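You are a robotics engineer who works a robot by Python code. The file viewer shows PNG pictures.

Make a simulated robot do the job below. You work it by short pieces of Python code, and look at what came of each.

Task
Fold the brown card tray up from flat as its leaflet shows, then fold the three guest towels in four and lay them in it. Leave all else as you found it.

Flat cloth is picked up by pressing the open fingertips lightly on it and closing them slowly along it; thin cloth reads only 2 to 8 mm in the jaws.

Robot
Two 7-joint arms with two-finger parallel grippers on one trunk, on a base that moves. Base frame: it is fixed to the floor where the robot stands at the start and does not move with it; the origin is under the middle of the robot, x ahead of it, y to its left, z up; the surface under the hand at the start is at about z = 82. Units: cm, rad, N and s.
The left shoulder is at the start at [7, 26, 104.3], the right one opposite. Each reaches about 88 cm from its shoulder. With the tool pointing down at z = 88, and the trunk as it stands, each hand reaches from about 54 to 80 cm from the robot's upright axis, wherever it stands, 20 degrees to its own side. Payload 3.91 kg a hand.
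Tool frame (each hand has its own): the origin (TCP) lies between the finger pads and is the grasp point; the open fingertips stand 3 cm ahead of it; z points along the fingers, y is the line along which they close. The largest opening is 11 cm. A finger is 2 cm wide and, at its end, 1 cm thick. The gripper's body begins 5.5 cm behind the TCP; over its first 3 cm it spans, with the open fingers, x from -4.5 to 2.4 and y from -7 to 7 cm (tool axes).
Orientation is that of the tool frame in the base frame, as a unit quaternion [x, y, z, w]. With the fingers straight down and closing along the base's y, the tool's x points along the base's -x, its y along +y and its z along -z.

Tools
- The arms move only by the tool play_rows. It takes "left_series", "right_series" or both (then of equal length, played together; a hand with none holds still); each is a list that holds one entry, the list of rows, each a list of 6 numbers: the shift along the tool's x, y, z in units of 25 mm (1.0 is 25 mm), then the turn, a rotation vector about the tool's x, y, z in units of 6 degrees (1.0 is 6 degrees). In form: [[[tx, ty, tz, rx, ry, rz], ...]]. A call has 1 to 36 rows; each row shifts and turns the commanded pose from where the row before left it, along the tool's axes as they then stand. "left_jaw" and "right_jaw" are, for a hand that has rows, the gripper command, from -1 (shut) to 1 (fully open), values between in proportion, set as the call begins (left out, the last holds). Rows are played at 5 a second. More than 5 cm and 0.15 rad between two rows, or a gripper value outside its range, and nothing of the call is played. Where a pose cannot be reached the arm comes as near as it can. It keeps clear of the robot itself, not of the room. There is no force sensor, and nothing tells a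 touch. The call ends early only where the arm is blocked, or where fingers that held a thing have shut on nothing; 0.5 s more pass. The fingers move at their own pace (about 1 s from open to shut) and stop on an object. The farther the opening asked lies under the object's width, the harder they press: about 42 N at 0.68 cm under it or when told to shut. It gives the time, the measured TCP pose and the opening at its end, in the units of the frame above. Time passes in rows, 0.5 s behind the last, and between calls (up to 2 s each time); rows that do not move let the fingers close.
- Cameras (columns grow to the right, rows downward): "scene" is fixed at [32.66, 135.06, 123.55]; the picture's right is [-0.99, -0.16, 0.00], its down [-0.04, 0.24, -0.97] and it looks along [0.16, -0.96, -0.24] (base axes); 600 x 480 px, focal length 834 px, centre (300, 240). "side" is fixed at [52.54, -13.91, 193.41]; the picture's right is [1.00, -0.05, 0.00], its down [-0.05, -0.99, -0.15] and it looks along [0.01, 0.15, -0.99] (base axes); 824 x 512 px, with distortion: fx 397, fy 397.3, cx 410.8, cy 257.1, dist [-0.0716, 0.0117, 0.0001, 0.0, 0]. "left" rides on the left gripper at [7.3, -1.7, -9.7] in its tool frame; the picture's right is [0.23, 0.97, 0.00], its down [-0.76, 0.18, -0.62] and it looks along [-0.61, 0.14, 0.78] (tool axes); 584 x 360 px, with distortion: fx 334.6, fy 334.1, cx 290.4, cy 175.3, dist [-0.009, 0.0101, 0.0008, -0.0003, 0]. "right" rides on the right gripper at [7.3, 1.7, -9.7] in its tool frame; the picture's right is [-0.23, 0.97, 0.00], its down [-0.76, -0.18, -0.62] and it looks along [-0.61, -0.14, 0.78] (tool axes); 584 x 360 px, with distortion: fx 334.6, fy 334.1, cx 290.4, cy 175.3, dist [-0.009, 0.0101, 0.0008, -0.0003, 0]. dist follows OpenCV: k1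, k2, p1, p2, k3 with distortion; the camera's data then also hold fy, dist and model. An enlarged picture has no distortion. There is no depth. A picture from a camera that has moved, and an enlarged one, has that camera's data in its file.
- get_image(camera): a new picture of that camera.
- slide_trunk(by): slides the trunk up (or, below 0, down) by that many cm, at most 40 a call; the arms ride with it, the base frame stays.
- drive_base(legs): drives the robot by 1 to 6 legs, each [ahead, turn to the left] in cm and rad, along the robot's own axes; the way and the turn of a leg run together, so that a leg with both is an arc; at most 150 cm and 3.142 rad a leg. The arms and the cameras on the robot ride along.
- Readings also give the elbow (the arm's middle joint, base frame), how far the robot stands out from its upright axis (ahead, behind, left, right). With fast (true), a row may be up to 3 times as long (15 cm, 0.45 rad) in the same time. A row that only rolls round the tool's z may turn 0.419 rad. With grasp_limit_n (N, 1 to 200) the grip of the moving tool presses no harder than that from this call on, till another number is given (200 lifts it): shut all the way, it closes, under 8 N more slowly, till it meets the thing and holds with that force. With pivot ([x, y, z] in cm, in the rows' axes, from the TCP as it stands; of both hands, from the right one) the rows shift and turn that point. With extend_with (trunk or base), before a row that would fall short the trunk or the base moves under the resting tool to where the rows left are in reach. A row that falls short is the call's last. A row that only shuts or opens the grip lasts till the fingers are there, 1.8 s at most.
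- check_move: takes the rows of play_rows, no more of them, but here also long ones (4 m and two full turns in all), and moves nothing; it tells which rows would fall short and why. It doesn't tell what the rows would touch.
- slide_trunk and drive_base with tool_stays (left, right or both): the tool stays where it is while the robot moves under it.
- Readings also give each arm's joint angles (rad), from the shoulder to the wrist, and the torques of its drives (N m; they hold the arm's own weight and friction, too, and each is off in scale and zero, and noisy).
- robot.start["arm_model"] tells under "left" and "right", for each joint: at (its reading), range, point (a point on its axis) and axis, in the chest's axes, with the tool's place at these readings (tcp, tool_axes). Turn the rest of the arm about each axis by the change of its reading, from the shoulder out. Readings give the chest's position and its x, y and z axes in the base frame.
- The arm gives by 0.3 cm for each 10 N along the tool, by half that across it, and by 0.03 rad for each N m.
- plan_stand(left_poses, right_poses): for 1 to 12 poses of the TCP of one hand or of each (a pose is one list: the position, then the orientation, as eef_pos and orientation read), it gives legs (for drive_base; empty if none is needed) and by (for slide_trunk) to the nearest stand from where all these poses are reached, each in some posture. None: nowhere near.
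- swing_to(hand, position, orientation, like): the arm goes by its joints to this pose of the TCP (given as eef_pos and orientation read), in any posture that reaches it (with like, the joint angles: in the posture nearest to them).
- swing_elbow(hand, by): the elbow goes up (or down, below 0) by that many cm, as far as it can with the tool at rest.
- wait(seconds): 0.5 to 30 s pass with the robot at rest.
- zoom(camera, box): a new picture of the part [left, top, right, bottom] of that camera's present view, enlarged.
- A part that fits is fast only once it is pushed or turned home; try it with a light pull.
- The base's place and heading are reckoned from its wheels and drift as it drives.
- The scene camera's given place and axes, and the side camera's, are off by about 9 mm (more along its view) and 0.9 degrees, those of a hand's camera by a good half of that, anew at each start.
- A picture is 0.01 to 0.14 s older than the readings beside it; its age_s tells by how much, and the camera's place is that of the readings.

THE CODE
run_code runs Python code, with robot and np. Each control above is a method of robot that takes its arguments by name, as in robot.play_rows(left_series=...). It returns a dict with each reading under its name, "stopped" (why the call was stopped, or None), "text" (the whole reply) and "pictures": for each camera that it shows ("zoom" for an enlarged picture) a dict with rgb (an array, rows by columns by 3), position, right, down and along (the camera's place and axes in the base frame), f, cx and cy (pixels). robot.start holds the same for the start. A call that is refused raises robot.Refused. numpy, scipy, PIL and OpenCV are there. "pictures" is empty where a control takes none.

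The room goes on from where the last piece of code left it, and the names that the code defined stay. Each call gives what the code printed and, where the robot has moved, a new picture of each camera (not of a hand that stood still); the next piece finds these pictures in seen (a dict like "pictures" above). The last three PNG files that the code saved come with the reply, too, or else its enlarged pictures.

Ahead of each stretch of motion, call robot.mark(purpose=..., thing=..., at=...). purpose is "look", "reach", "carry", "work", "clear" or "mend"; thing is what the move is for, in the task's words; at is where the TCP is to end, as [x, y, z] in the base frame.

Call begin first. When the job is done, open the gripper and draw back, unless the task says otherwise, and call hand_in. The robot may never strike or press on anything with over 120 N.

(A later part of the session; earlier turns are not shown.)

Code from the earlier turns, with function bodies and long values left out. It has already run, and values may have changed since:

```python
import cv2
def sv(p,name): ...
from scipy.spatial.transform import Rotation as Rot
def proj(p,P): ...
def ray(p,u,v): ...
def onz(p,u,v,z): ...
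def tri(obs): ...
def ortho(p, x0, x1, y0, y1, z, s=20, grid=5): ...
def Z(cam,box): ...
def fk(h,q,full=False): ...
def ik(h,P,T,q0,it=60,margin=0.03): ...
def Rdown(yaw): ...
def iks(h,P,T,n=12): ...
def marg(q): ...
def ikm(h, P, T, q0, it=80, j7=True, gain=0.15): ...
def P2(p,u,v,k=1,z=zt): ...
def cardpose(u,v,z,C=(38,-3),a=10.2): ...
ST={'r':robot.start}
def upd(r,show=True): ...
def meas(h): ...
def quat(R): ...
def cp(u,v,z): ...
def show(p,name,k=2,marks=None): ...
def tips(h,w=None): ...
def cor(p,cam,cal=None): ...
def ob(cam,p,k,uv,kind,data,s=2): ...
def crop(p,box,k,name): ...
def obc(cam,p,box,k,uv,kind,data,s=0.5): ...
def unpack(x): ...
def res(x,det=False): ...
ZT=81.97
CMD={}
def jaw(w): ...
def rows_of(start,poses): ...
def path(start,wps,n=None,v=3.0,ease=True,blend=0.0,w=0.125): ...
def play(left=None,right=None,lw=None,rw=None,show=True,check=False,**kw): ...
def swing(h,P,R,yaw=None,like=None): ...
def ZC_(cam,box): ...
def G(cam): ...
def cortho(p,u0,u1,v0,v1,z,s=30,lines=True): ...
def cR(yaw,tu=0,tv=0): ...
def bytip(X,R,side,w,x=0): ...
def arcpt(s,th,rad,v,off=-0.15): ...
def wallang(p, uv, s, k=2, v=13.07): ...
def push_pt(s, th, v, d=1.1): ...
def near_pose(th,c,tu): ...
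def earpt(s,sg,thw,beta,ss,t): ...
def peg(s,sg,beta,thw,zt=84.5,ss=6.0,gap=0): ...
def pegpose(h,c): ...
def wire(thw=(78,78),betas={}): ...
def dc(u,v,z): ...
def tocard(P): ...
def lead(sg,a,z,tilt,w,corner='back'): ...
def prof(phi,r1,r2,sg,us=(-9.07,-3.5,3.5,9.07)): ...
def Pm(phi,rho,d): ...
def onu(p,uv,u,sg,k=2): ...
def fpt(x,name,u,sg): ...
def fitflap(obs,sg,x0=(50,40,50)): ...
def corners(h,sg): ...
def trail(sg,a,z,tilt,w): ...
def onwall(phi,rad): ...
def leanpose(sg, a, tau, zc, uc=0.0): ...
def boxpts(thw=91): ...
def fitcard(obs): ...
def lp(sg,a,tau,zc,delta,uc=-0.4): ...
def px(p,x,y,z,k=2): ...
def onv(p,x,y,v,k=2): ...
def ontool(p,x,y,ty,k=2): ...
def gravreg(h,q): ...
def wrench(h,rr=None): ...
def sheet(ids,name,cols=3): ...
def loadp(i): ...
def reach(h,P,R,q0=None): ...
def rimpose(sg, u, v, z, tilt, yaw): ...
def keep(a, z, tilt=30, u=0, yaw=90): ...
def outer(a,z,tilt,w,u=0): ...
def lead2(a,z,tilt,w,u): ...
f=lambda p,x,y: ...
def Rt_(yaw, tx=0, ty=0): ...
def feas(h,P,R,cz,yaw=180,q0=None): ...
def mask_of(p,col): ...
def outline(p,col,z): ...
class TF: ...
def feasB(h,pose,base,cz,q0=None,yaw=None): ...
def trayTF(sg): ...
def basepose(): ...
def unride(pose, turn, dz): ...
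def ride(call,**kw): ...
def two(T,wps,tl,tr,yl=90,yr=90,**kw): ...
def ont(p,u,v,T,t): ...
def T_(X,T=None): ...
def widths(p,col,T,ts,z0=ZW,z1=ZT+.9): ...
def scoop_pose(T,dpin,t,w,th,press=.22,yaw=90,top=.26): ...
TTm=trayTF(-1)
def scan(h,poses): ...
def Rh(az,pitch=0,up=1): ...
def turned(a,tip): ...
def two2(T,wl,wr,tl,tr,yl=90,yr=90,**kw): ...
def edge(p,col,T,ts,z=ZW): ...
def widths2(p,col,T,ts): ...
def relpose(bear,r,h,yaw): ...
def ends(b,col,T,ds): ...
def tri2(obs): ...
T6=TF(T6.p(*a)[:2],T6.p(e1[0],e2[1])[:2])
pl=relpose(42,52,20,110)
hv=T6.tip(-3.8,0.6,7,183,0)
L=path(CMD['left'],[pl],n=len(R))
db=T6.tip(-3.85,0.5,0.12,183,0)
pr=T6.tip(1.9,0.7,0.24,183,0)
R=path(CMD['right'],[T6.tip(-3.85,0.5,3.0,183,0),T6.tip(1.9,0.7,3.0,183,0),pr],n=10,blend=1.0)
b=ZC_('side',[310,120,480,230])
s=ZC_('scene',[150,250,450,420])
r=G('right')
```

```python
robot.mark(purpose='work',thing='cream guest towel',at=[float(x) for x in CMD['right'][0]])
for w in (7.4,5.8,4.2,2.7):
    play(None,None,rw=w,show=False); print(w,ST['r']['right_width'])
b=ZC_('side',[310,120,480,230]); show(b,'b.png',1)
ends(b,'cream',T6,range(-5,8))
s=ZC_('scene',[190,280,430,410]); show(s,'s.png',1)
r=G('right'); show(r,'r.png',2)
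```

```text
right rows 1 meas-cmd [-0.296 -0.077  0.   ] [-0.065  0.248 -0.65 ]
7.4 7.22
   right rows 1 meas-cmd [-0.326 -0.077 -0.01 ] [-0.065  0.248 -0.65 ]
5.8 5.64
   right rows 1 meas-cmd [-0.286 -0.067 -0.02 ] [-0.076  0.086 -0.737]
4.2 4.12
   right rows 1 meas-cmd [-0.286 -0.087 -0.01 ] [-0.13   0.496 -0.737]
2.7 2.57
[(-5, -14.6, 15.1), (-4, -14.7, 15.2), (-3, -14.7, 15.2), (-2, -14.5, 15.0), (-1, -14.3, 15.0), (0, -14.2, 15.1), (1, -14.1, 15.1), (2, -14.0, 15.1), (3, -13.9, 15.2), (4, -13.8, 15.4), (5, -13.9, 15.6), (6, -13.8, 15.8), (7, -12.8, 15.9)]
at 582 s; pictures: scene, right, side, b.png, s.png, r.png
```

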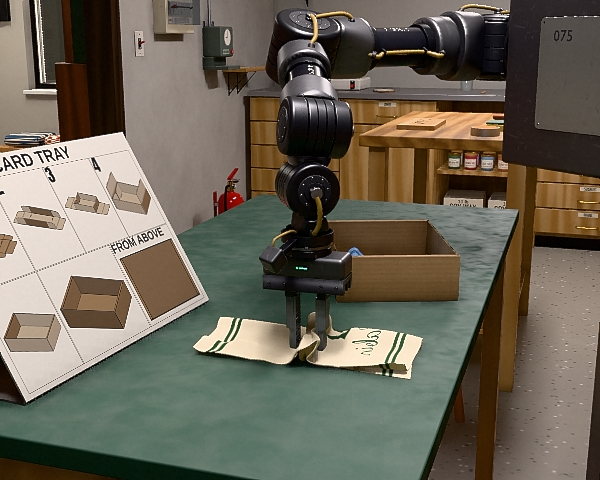

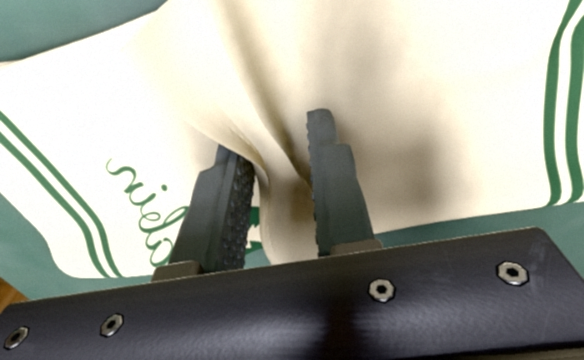

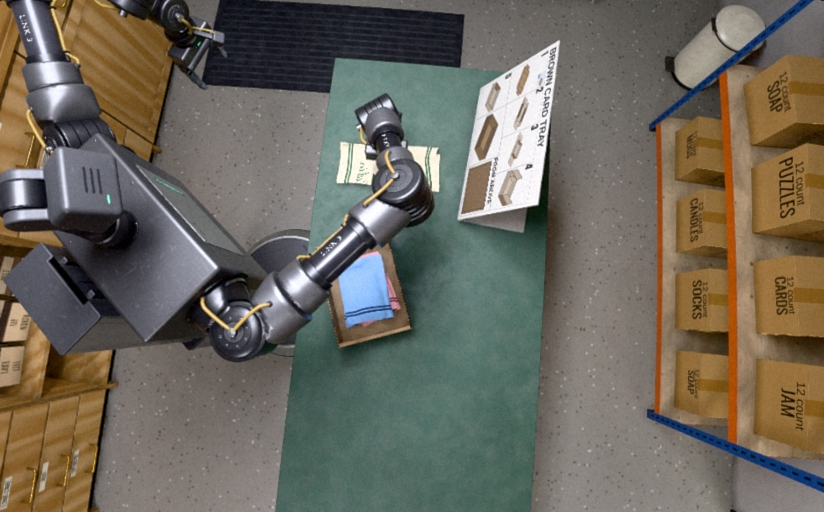

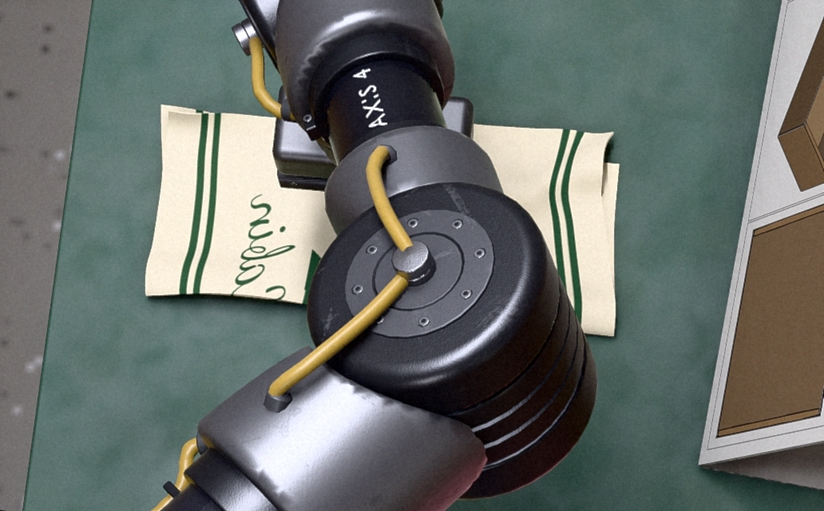

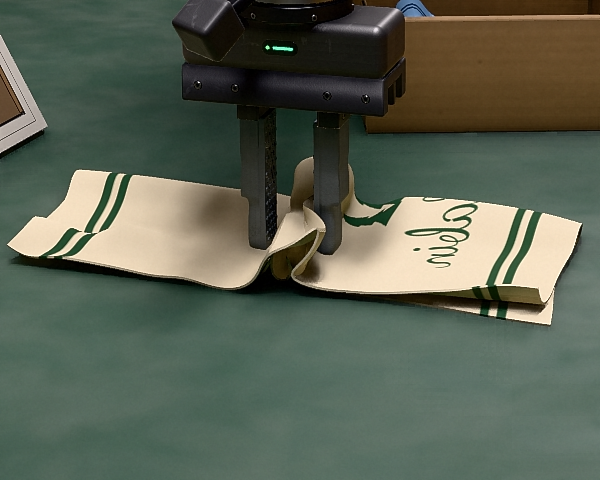

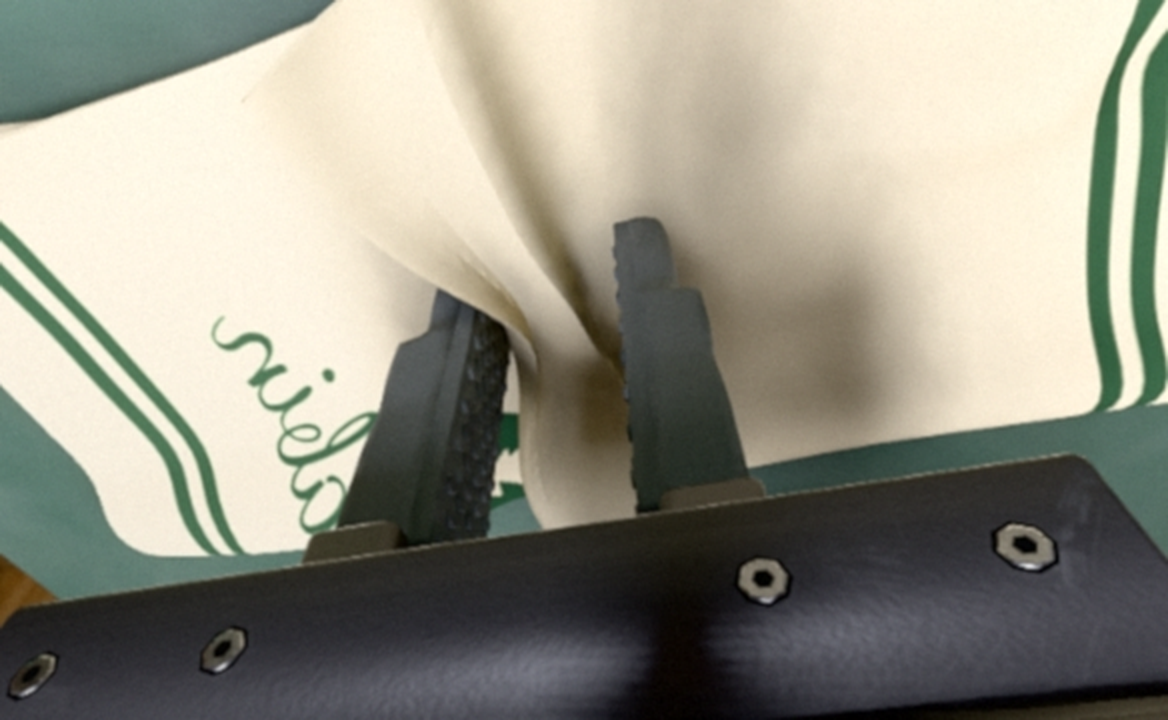

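```python
s=ZC_('scene',[275,305,345,375]); show(s,'s0.png',1)
for w in (1.6,0):
    play(None,None,rw=w,show=False); print(w,ST['r']['right_width'])
b=ZC_('side',[310,120,480,230])
ends(b,'cream',T6,range(-5,8))
s=ZC_('scene',[275,305,345,375]); show(s,'s.png',1)
r=G('right'); show(r,'r.png',2)
```

```text
right rows 1 meas-cmd [-0.326 -0.057  0.   ] [-0.065  0.248 -0.327]
1.6 1.61
   right rows 1 meas-cmd [-0.306 -0.077  0.   ] [-0.065  0.248 -0.327]
0 0.47
[(-5, 4.9, 14.3), (-4, -12.9, 14.3), (-3, -12.8, 14.2), (-2, -12.7, 14.1), (-1, -12.7, 14.1), (0, -12.7, 14.1), (1, -12.7, 14.1), (2, -12.7, 14.1), (3, -12.7, 14.3), (4, -24.4, 14.4), (5, -24.0, 14.6), (6, -23.8, 14.8), (7, -12.4, 14.9)]
at 588 s; pictures: scene, right, side, s0.png, s.png, r.png
```

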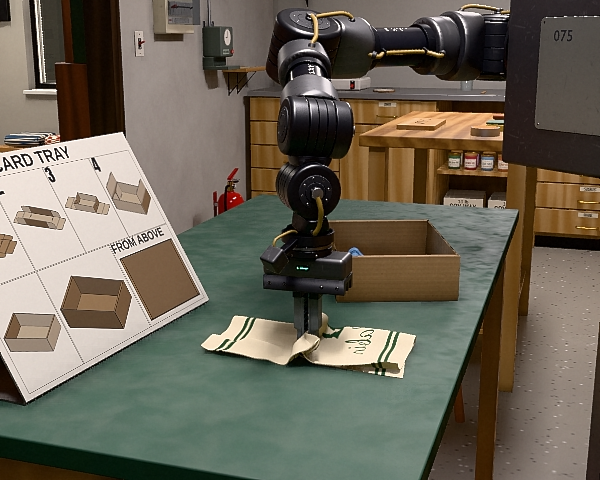

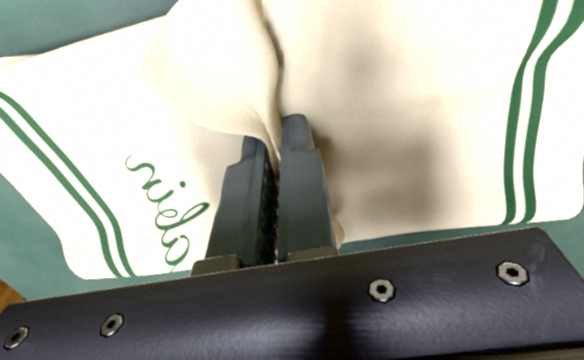

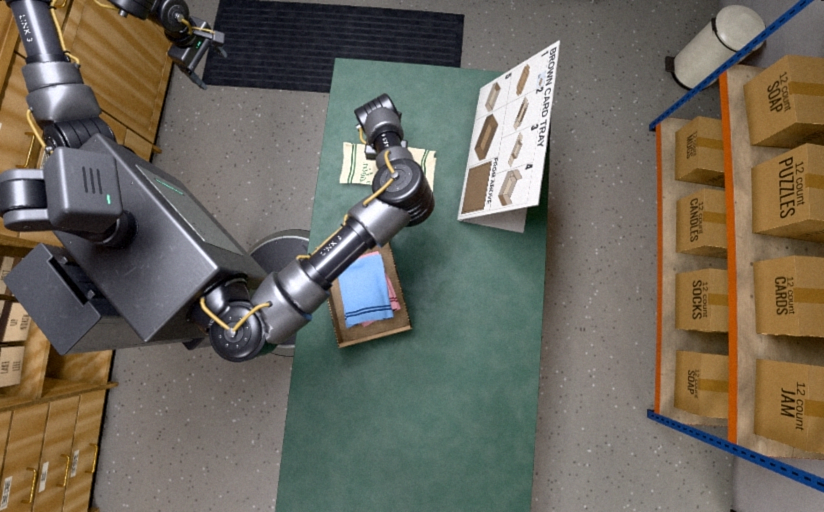

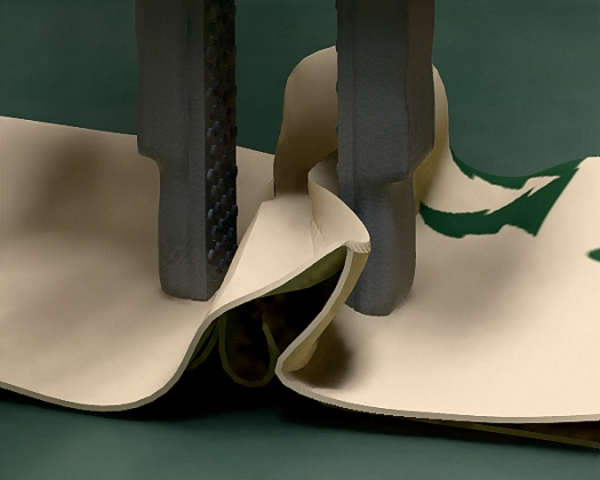

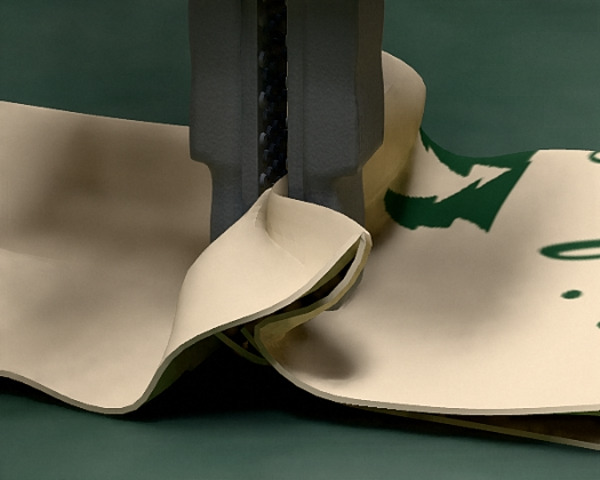

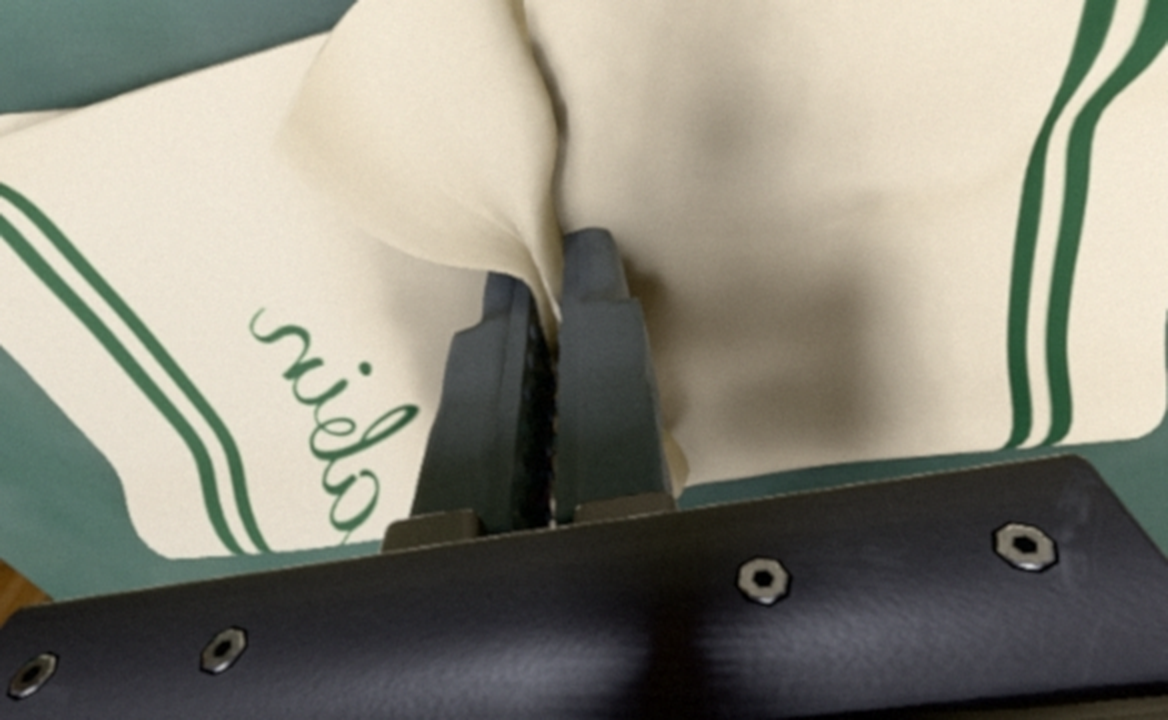

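```python
up=T6.tip(1.0,0.7,17.5,183,0)
robot.mark(purpose='carry',thing='cream guest towel',at=[float(x) for x in up[0]])
R=path(CMD['right'],[T6.tip(1.9,0.7,12,183,0),up],v=1.8,blend=1)
play(None,R,show=False); print(ST['r']['right_width'])
s=ZC_('scene',[230,210,390,380]); show(s,'s.png',2)
r=G('right'); show(r,'r.png',2)
```

```text
right rows 14 meas-cmd [-0.172 -0.172 -0.19 ] [-0.054  0.41  -0.327]
0.43
at 592 s; pictures: scene, right, side, s.png, r.png
```

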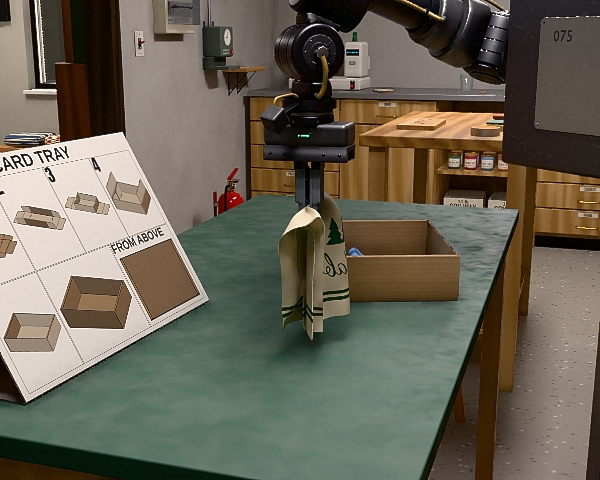

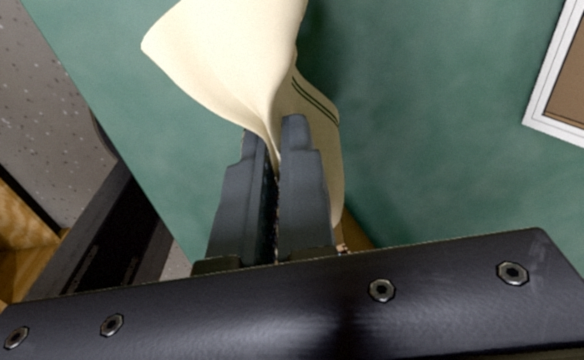

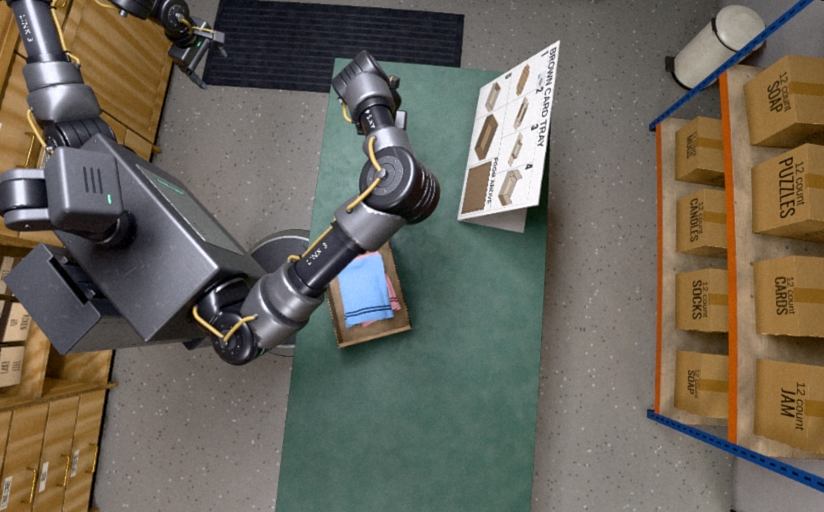

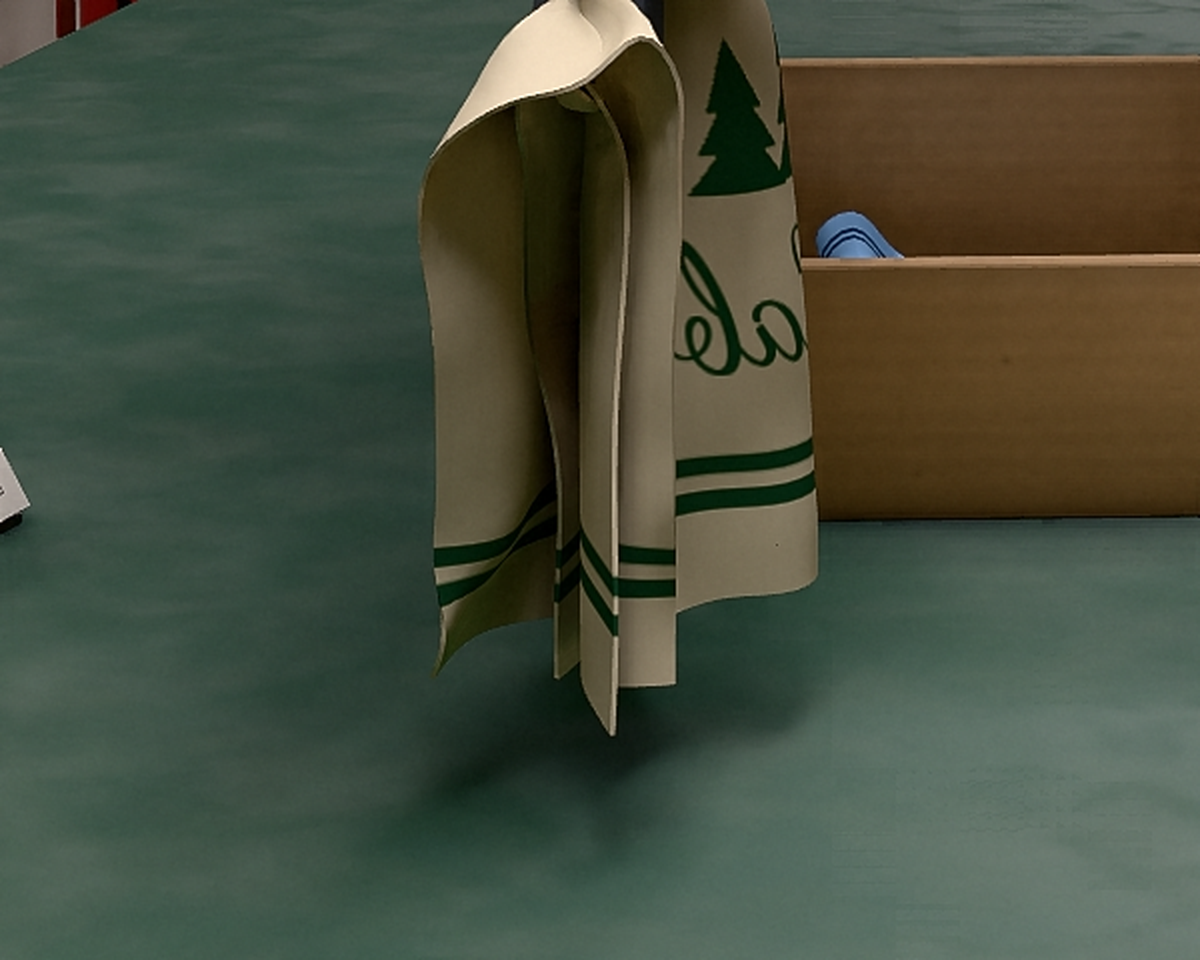

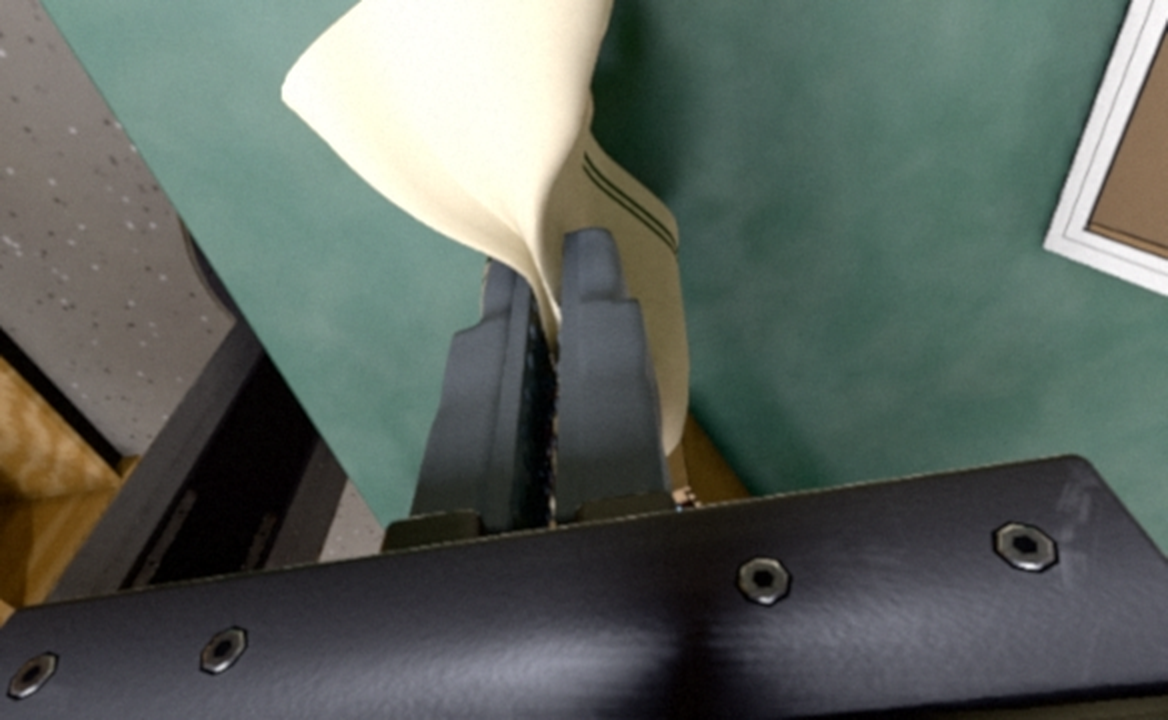

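```python
s=ZC_('scene',[270,185,360,260]); show(s,'s.png',2)
s2=ZC_('scene',[265,275,365,355]); show(s2,'s2.png',2)
b=ZC_('side',[305,225,425,355]); show(b,'b.png',1)
print(ST['r']['text'][-900:])
```

```text
time: 591.1
left_eef_pos: [4.89, 51.18, 105.21]
left_orientation: [0.97, -0.243, -0.002, 0.0]
left_width: 9.02
left_joint angles: [2.339, 0.922, -2.196, 2.379, -1.271, 0.318, -1.436]
left_joint torques: [10.32, -5.05, 6.69, -1.8, 0.03, -0.07, -0.06]
left_elbow: [-17.4, 58.0, 137.2]
right_eef_pos: [48.02, 29.48, 102.28]
right_orientation: [0.754, 0.657, -0.003, -0.002]
right_width: 0.43
right_joint angles: [1.953, 0.187, -1.974, 1.557, -1.246, 0.386, -0.909]
right_joint torques: [23.99, 2.75, 6.92, -0.39, -0.06, -0.02, 0.03]
right_elbow: [51.8, 6.2, 134.2]
right joints allow a turn about the tool's z of: [3.84, -2.269]
trunk travel left (down, up): [-72.2, 21.8]
robot x, y, heading: [-0.06, -0.41, 0.733]
stands out: [65.0, 28.0, 62.0, 38.0]
chest position: [0.04, 0.01, 121.24]
chest axes: [[0.7396, 0.673, -0.0002], [-0.673, 0.7396, 0.0], [0.0001, 0.0002, 1.0]]
at 595 s; pictures: s.png, s2.png, b.png
```

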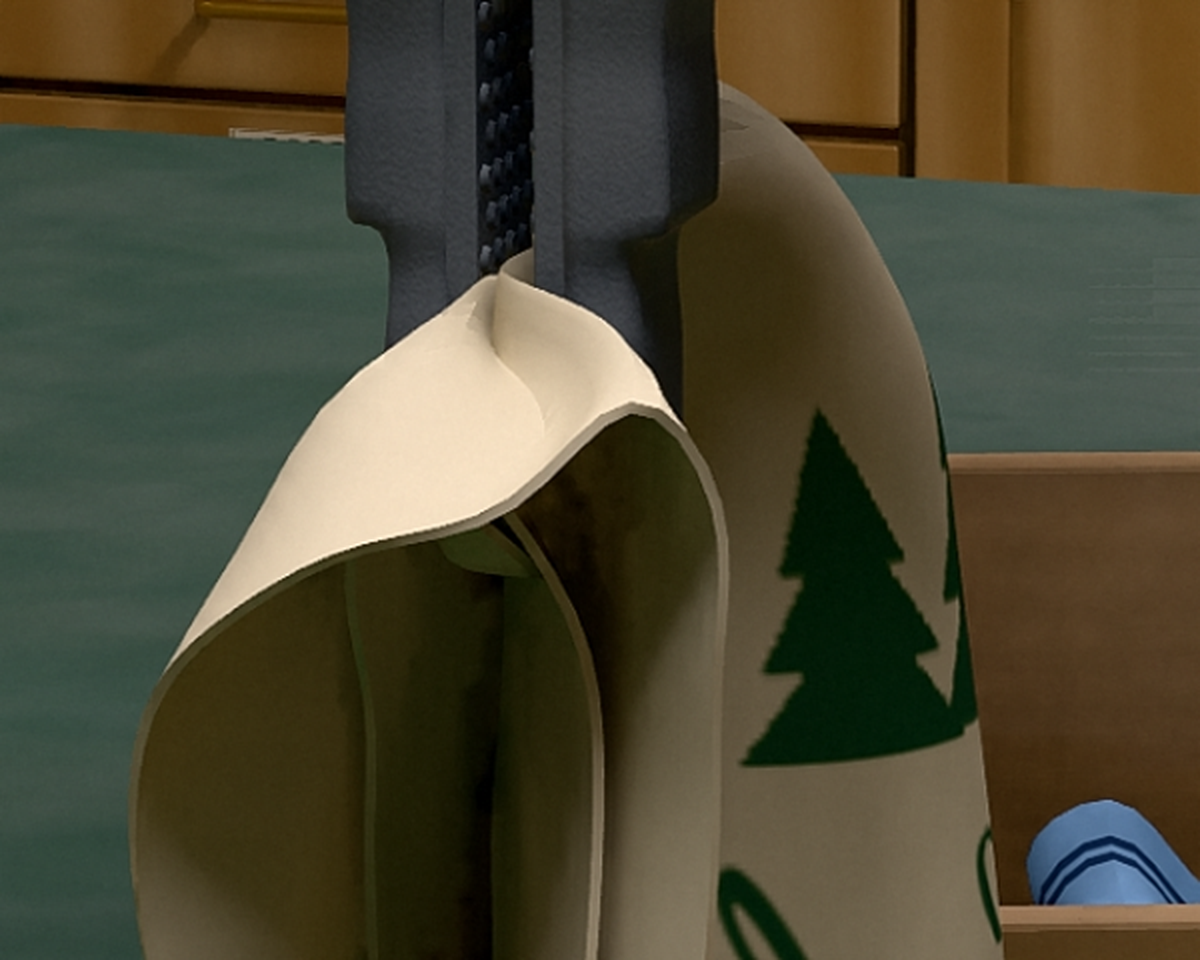

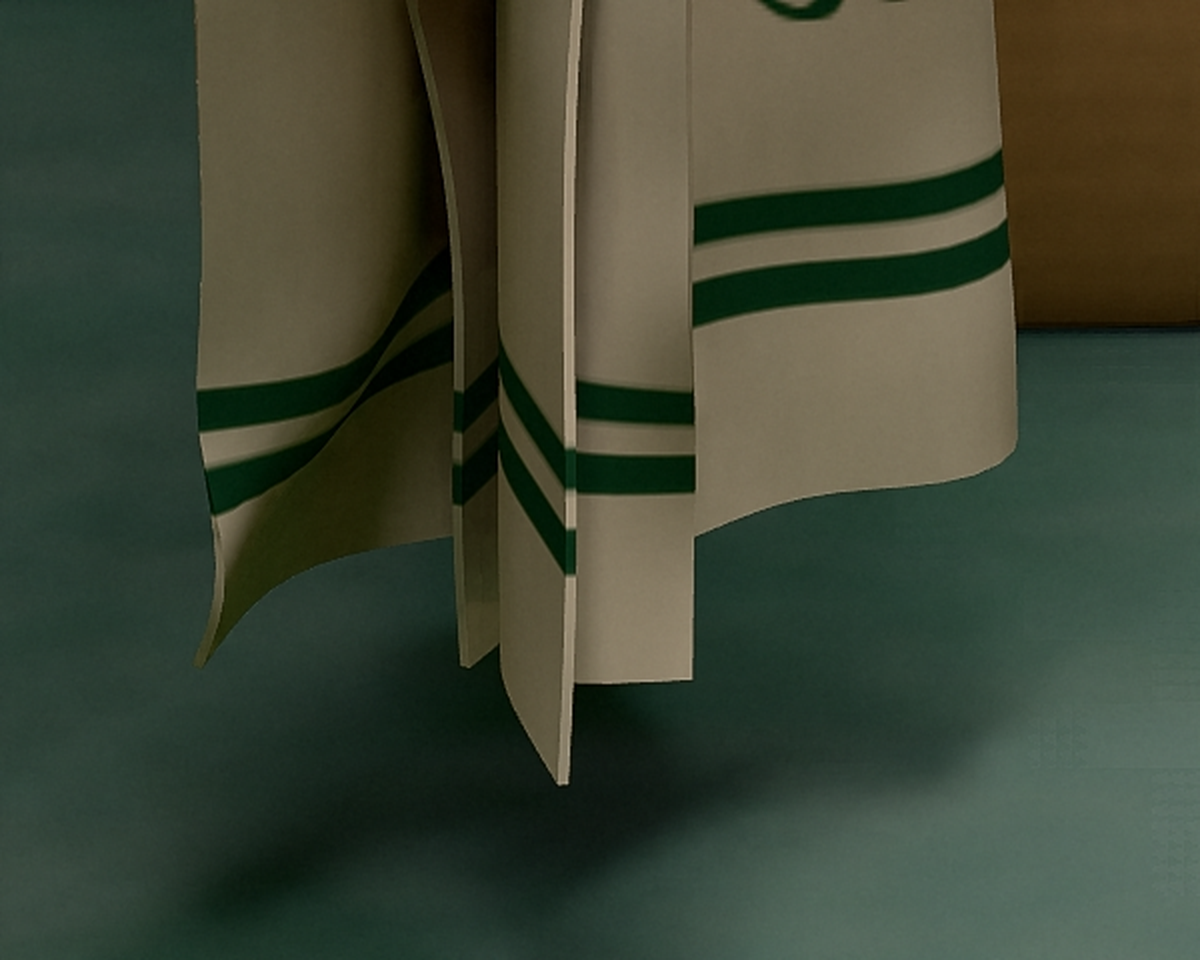

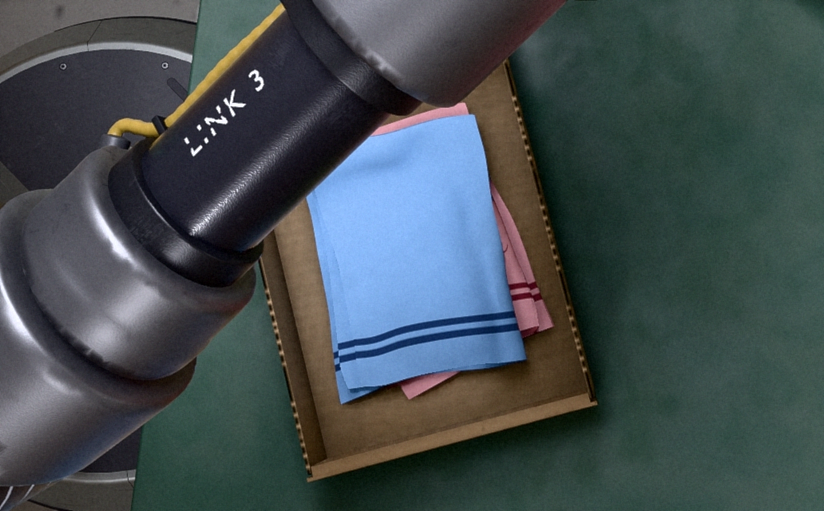

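```python
pre=TTm.tip(-20,0,18.5,270,0)
print(pre)
R=path(CMD['right'],[pre],v=2.2,w=0.09)
t=play(None,R,check=True)
if 'every row is in reach' in t:
    robot.mark(purpose='carry',thing='cream guest towel',at=[float(x) for x in pre[0]])
    play(None,R,show=False); print(ST['r']['right_width'],ST['r']['right_joint angles'],ST['r']['right_elbow'])
    s=ZC_('scene',[320,150,490,330]); show(s,'s.png',2)
```

```text
(array([ 35.919,  14.088, 103.47 ]), array([[ 0.98 ,  0.197,  0.   ],
       [ 0.197, -0.98 ,  0.   ],
       [ 0.   ,  0.   , -1.   ]]))
every row is in reach
   right rows 19 meas-cmd [-0.319 -0.008 -0.06 ] [ 0.274  0.718 -0.338]
0.43 [2.063, 0.347, -1.826, 2.412, -1.159, 0.25, 1.035] [53.6, 0.0, 137.9]
at 600 s; pictures: scene, right, side, s.png
```

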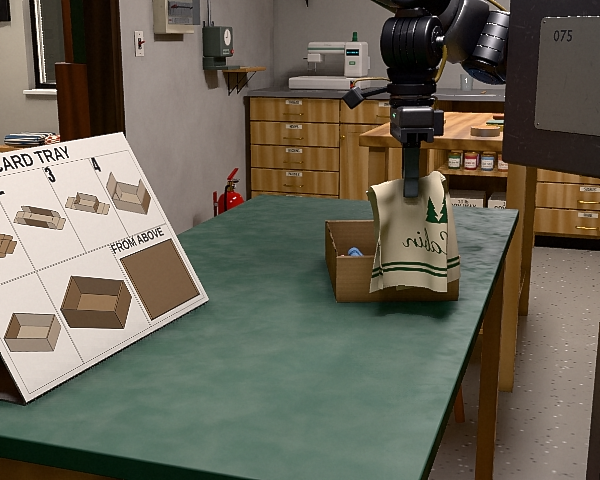

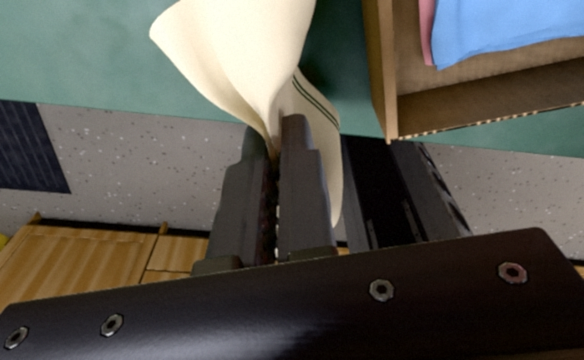

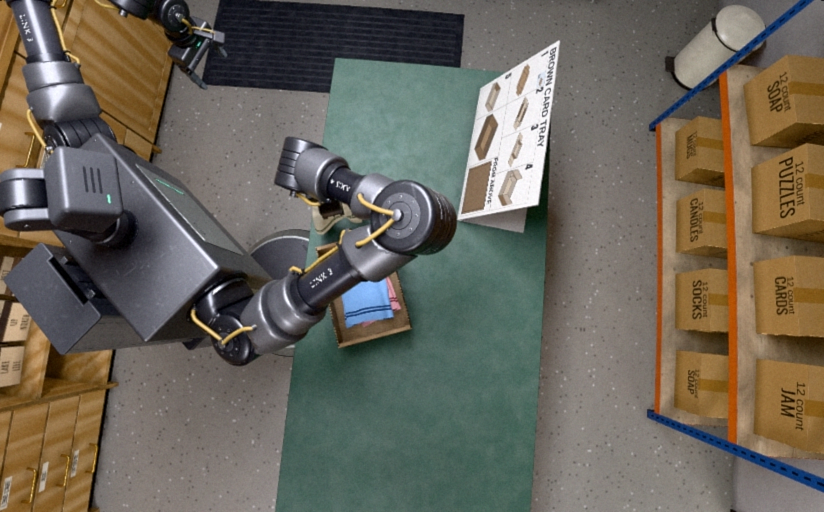

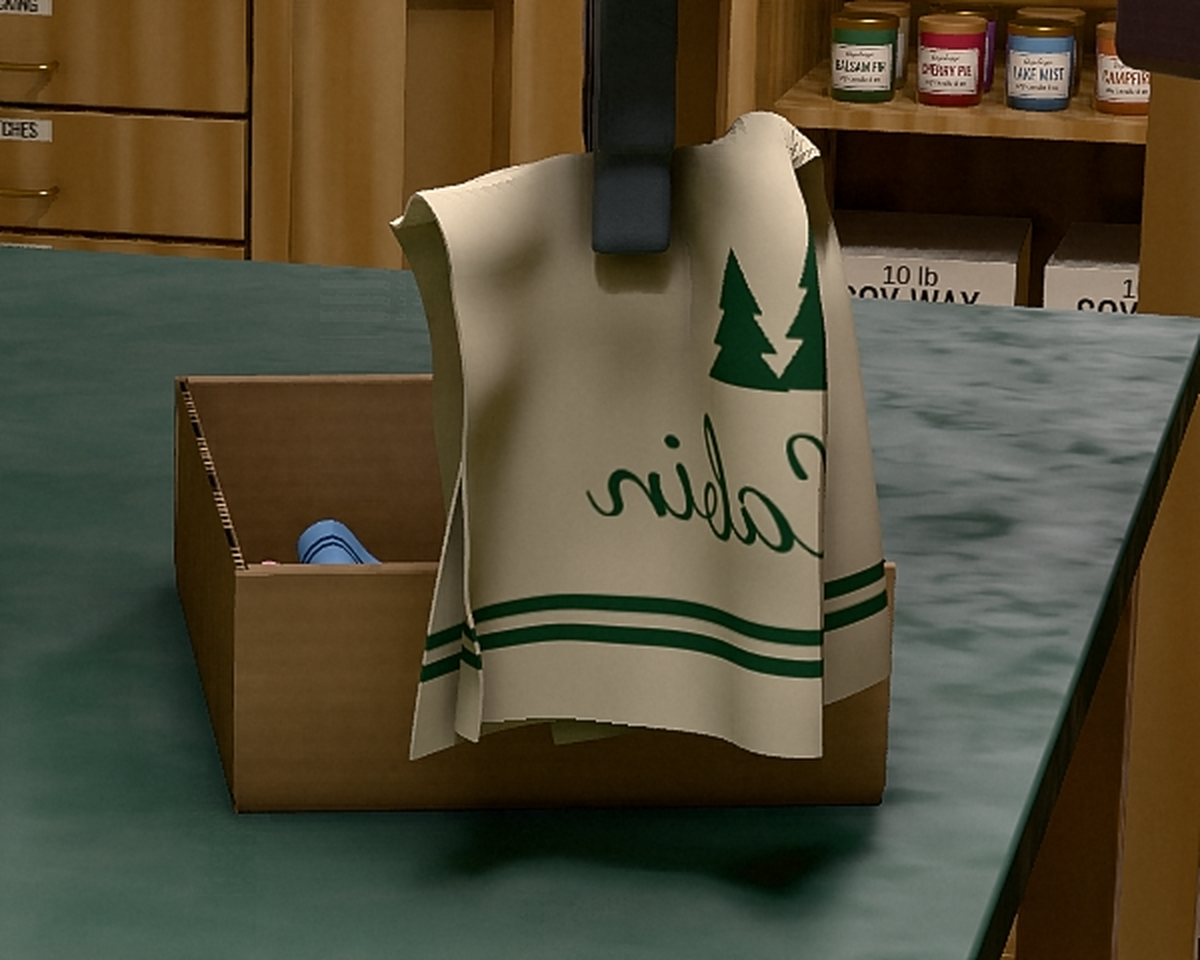

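```python
P1=np.array([48.02,29.48,102.28]); R1=Rot.from_quat([0.754,0.657,-0.003,-0.002]).as_matrix()
P2,R2=meas('right')
def ray(p,u,v):
    o=np.array(p['position']); d=onz(p,u,v,ZT)-o; return o,d/np.linalg.norm(d)
def tri_tool(obs):
    A=np.zeros((3,3));B=np.zeros(3); rs=[]
    for p,P,R,u,v in obs:
        o,d=ray(p,u/2,v/2); o=R.T@(o-P); d=R.T@d; M=np.eye(3)-np.outer(d,d); A+=M; B+=M@o; rs.append((o,M))
    X=np.linalg.solve(A,B); return X.round(2),round(float(np.linalg.norm(rs[0][1]@(X-rs[0][0]))*2),2)
for nm,a,c in [('C inner+',(563,785),(410,760)),('D outer+',(692,680),(478,741)),('B inner-',(466,667),(555,744)),('A outer-?',(200,665),(555,744)),('fold+',(1015,455),(822,757))]:
    print(nm,tri_tool([(s2,P1,R1,*a),(s,P2,R2,*c)]))
s3=ZC_('scene',[360,250,470,310]); show(s3,'s3.png',2)
b=ZC_('side',[295,180,385,250]); show(b,'b.png',1)
r=ZC_('right',[140,0,420,240]); show(r,'r.png',1)
```

```text
Traceback (most recent call last):
  File "code267", line 4, in ray
    o=np.array(p['position']); d=onz(p,u,v,ZT)-o; return o,d/np.linalg.norm(d)
                                 ~~~^^^^^^^^^^
  File "code3", line 20, in onz
    d=ray(p,u,v); return p['position']+d*(z-p['position'][2])/d[2]
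  File "code267", line 4, in ray
    o=np.array(p['position']); d=onz(p,u,v,ZT)-o; return o,d/np.linalg.norm(d)
                                 ~~~^^^^^^^^^^
  File "code3", line 20, in onz
    d=ray(p,u,v); return p['position']+d*(z-p['position'][2])/d[2]
RecursionError: maximum recursion depth exceeded
at 600 s; pictures: none, as the robot has not moved
```

```python
def ray(p,u,v):
    if 'dist' in p and p['dist'] is not None:
        K=np.array([[p['f'],0,p['cx']],[0,p.get('fy',p['f']),p['cy']],[0,0,1.]])
        x,y=cv2.undistortPoints(np.array([[[u,v]]],float),K,np.array(p['dist'],float))[0,0]
    else: x=(u-p['cx'])/p['f']; y=(v-p['cy'])/p['f']
    d=p['right']*x+p['down']*y+p['along']; return d/np.linalg.norm(d)
def tri_tool(obs):
    A_=np.zeros((3,3));B_=np.zeros(3); rs=[]
    for p,P,R,u,v in obs:
        o=R.T@(np.array(p['position'])-P); d=R.T@ray(p,u/2,v/2); M=np.eye(3)-np.outer(d,d); A_+=M; B_+=M@o; rs.append((o,M))
    X=np.linalg.solve(A_,B_); return X.round(2),round(float(np.linalg.norm(rs[0][1]@(X-rs[0][0]))*2),2)
for nm,a_,c_ in [('C inner+',(563,785),(410,760)),('D outer+',(692,680),(478,741)),('B inner-',(466,667),(555,744)),('A outer-?',(200,665),(555,744)),('fold+',(1015,455),(822,757))]:
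    print(nm,tri_tool([(s2,P1,R1,*a_),(s,P2,R2,*c_)]))
s3=ZC_('scene',[360,250,470,310]); show(s3,'s3.png',2)
b=ZC_('side',[295,180,385,250]); show(b,'b.png',1)
r=ZC_('right',[140,0,420,240]); show(r,'r.png',1)
```

```text
C inner+ (array([ 6.19, -1.82, 16.93]), 0.15)
D outer+ (array([ 4.44, -2.75, 16.21]), 0.03)
B inner- (array([ 1.8 ,  0.59, 17.33]), 0.07)
A outer-? (array([ 1.26,  3.86, 18.08]), 0.57)
fold+ (array([-4.81, -4.06, 16.52]), 0.05)
at 601 s; pictures: s3.png, b.png, r.png
```

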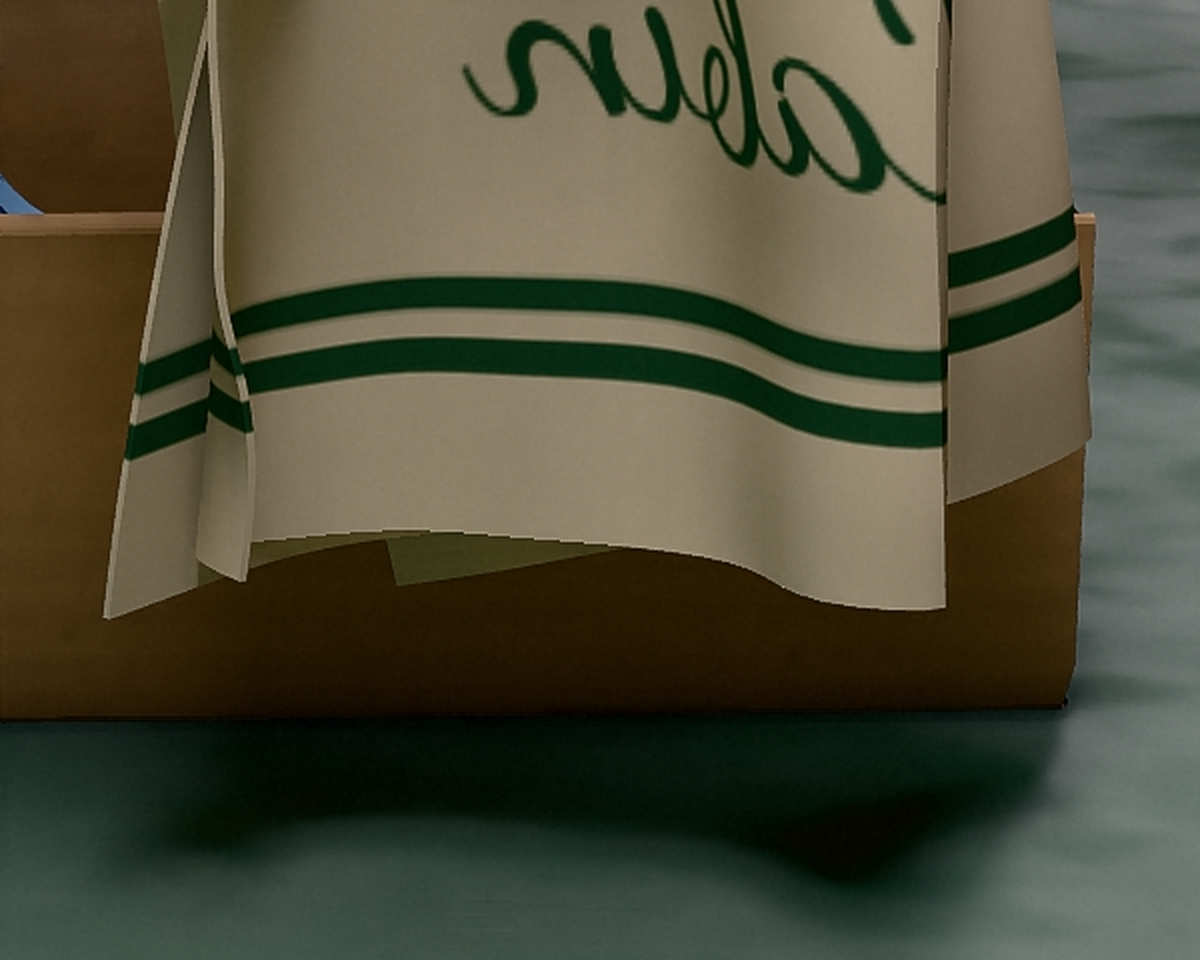

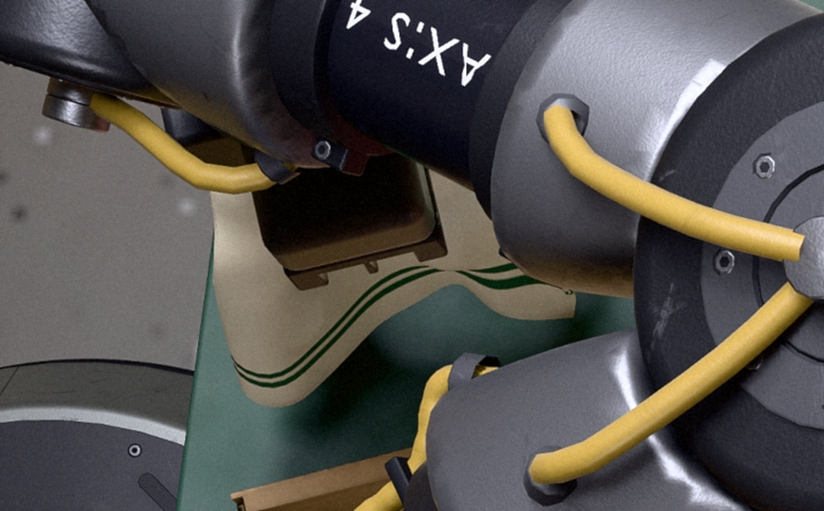

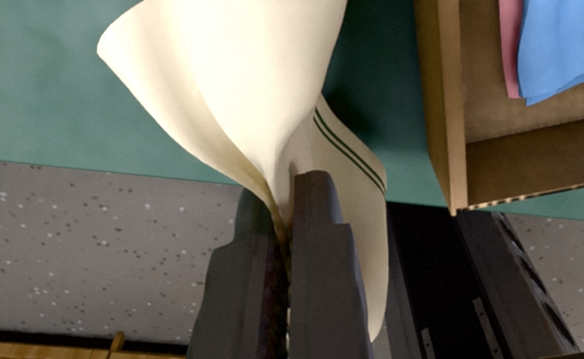

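```python
print('fold-',R2.T@(tri([(s,890/2,675/2),(b,270,404)])[0]-P2),tri([(s,890/2,675/2),(b,270,404)])[1])
wps=[(-20,18.5,0),(-13.5,17,0),(-8.5,15.2,0),(-5,12,0),(-2.2,9,-3),(0.7,6.6,-7),(4.2,4.4,-12),(4.2,14,0)]
for hd in (42,25,15,8,0):
    print(hd,[feasB('right',TTm.tip(d,0.5,h,270,a),(-0.06,-0.41,hd),121.2) for d,h,a in wps][0:8:1].__repr__()[:0],end=' ')
    out=[]
    for d,h,a in wps:
        f=feasB('right',TTm.tip(d,0.5,h,270,a),(-0.06,-0.41,hd),121.2); out.append(f[0] if isinstance(f,tuple) else f)
    print(out)
Rr=path(CMD['right'],[TTm.tip(d,0.5,h,270,a) for d,h,a in wps[1:7]],n=22,blend=1.5)
play(None,Rr,check=True)
```

```text
fold- [-7.841  3.24  16.377] [0.43, 0.43]
42  [np.float64(0.1548253008756486), np.float64(-1.6797673599651168), np.float64(-6.777007251107162), np.float64(-9.138231463051529), np.float64(-10.459919780960908), np.float64(-10.475584570686335), np.float64(-8.356671216036062), np.float64(-13.611771492792665)]
25  [np.float64(0.42172445280304005), np.float64(0.2659772754566423), np.float64(0.14664676023802015), np.float64(0.08707692430743874), np.float64(0.044140718394495515), np.float64(0.01996105804735704), np.float64(0.02645330147331526), np.float64(-2.913104120379213)]
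15  [np.float64(0.2548227756834074), np.float64(0.4028366086222075), np.float64(0.3205501093511707), np.float64(0.26096038922913367), np.float64(0.21548495000248868), np.float64(0.1854776667291298), np.float64(0.1797420805200427), np.float64(0.11485697927873995)]
8  [np.float64(0.1379502779344362), np.float64(0.2886898409125491), np.float64(0.40106901382502236), np.float64(0.3829884081378814), np.float64(0.3368239306731273), np.float64(0.304852118584952), np.float64(0.29453401838387006), np.float64(0.2394581310330577)]
0  [np.float64(-0.2984956630509575), np.float64(0.15805416752771995), np.float64(0.27038269531757275), np.float64(0.3415504228675319), np.float64(0.4483997572570795), np.float64(0.4441417852116101), np.float64(0.43134597734636904), np.float64(0.3831353232498338)]
right hand would fall short: row 6, 7, 8, 9, 10, 11, 12, 13, 14, 15, 16, 17, 18, 19, 20, 21 (row 6: joint 3, 4 at its end (1 is at the shoulder); short by 1.7 cm and 0.0 rad; the last pose is in reach with the trunk moved by 10.0 cm; with extend_with the robot looks for a place from which the rows are in reach)
at 601 s; pictures: scene, side
```

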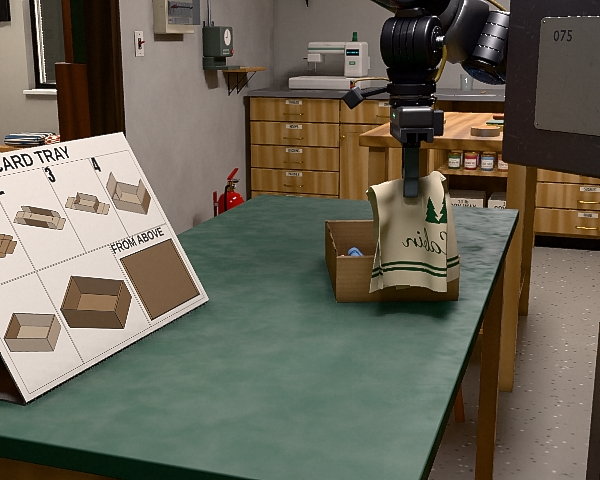

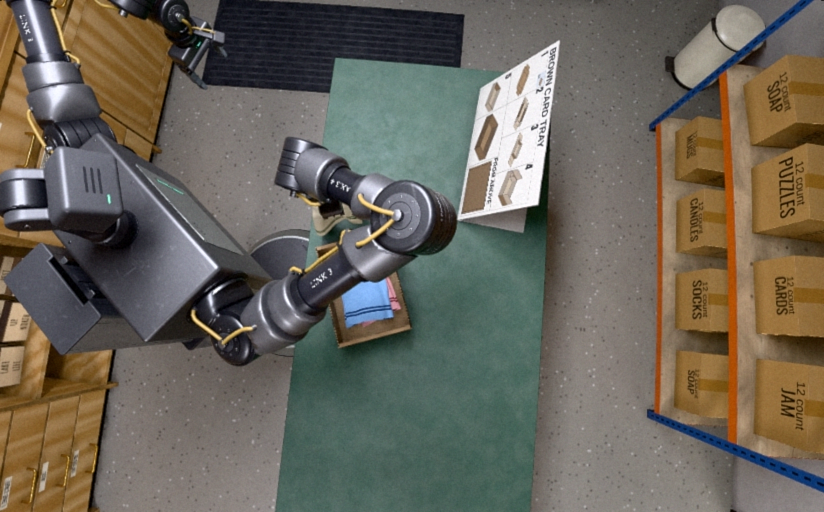

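```python
robot.mark(purpose='carry',thing='cream guest towel',at=[float(x) for x in CMD['right'][0]])
r=ride(robot.drive_base,legs=[[0,float(np.radians(-33))]],tool_stays='right')
print(r['stopped'],r['right_width'],TTm.inv(np.array([meas('right')[0][:2]])),meas('right')[0][2]-3-ZT, CMD['right'][0]-meas('right')[0])
b=ZC_('side',[305,225,425,355]); show(b,'b.png',1)
s=ZC_('scene',[320,150,490,330]); show(s,'s.png',2)
Rr=path(CMD['right'],[TTm.tip(d,1.0,h,270,a) for d,h,a in wps[1:7]],n=22,blend=1.5)
play(None,Rr,check=True)
```

```text
t 606.5 stopped None
  left [ 31.65  40.59 105.24] [0.864, -0.504, -0.003, 0.001] w 9.02 q [ 2.347  0.918 -2.208  2.374 -1.264  0.325 -1.442] tau [10.39 -5.16  6.79 -2.15 -0.04 -0.01 -0.03]
  right [ 35.52  14.39 103.41] [0.995, 0.1, -0.006, -0.001] w 0.43 q [ 2.046 -0.213 -1.777  1.817 -1.145  0.384  0.464] tau [18.5   6.97  6.78 -0.36  0.05 -0.04  0.07]
[0.25, -0.03, 0.169] [0.04, 0.01, 121.2]
None 0.43 [[-20.375  -0.332]] 18.439999999999998 [0.319 0.011 0.06 ]
every row is in reach
at 607 s; pictures: scene, right, left, side, b.png, s.png
```

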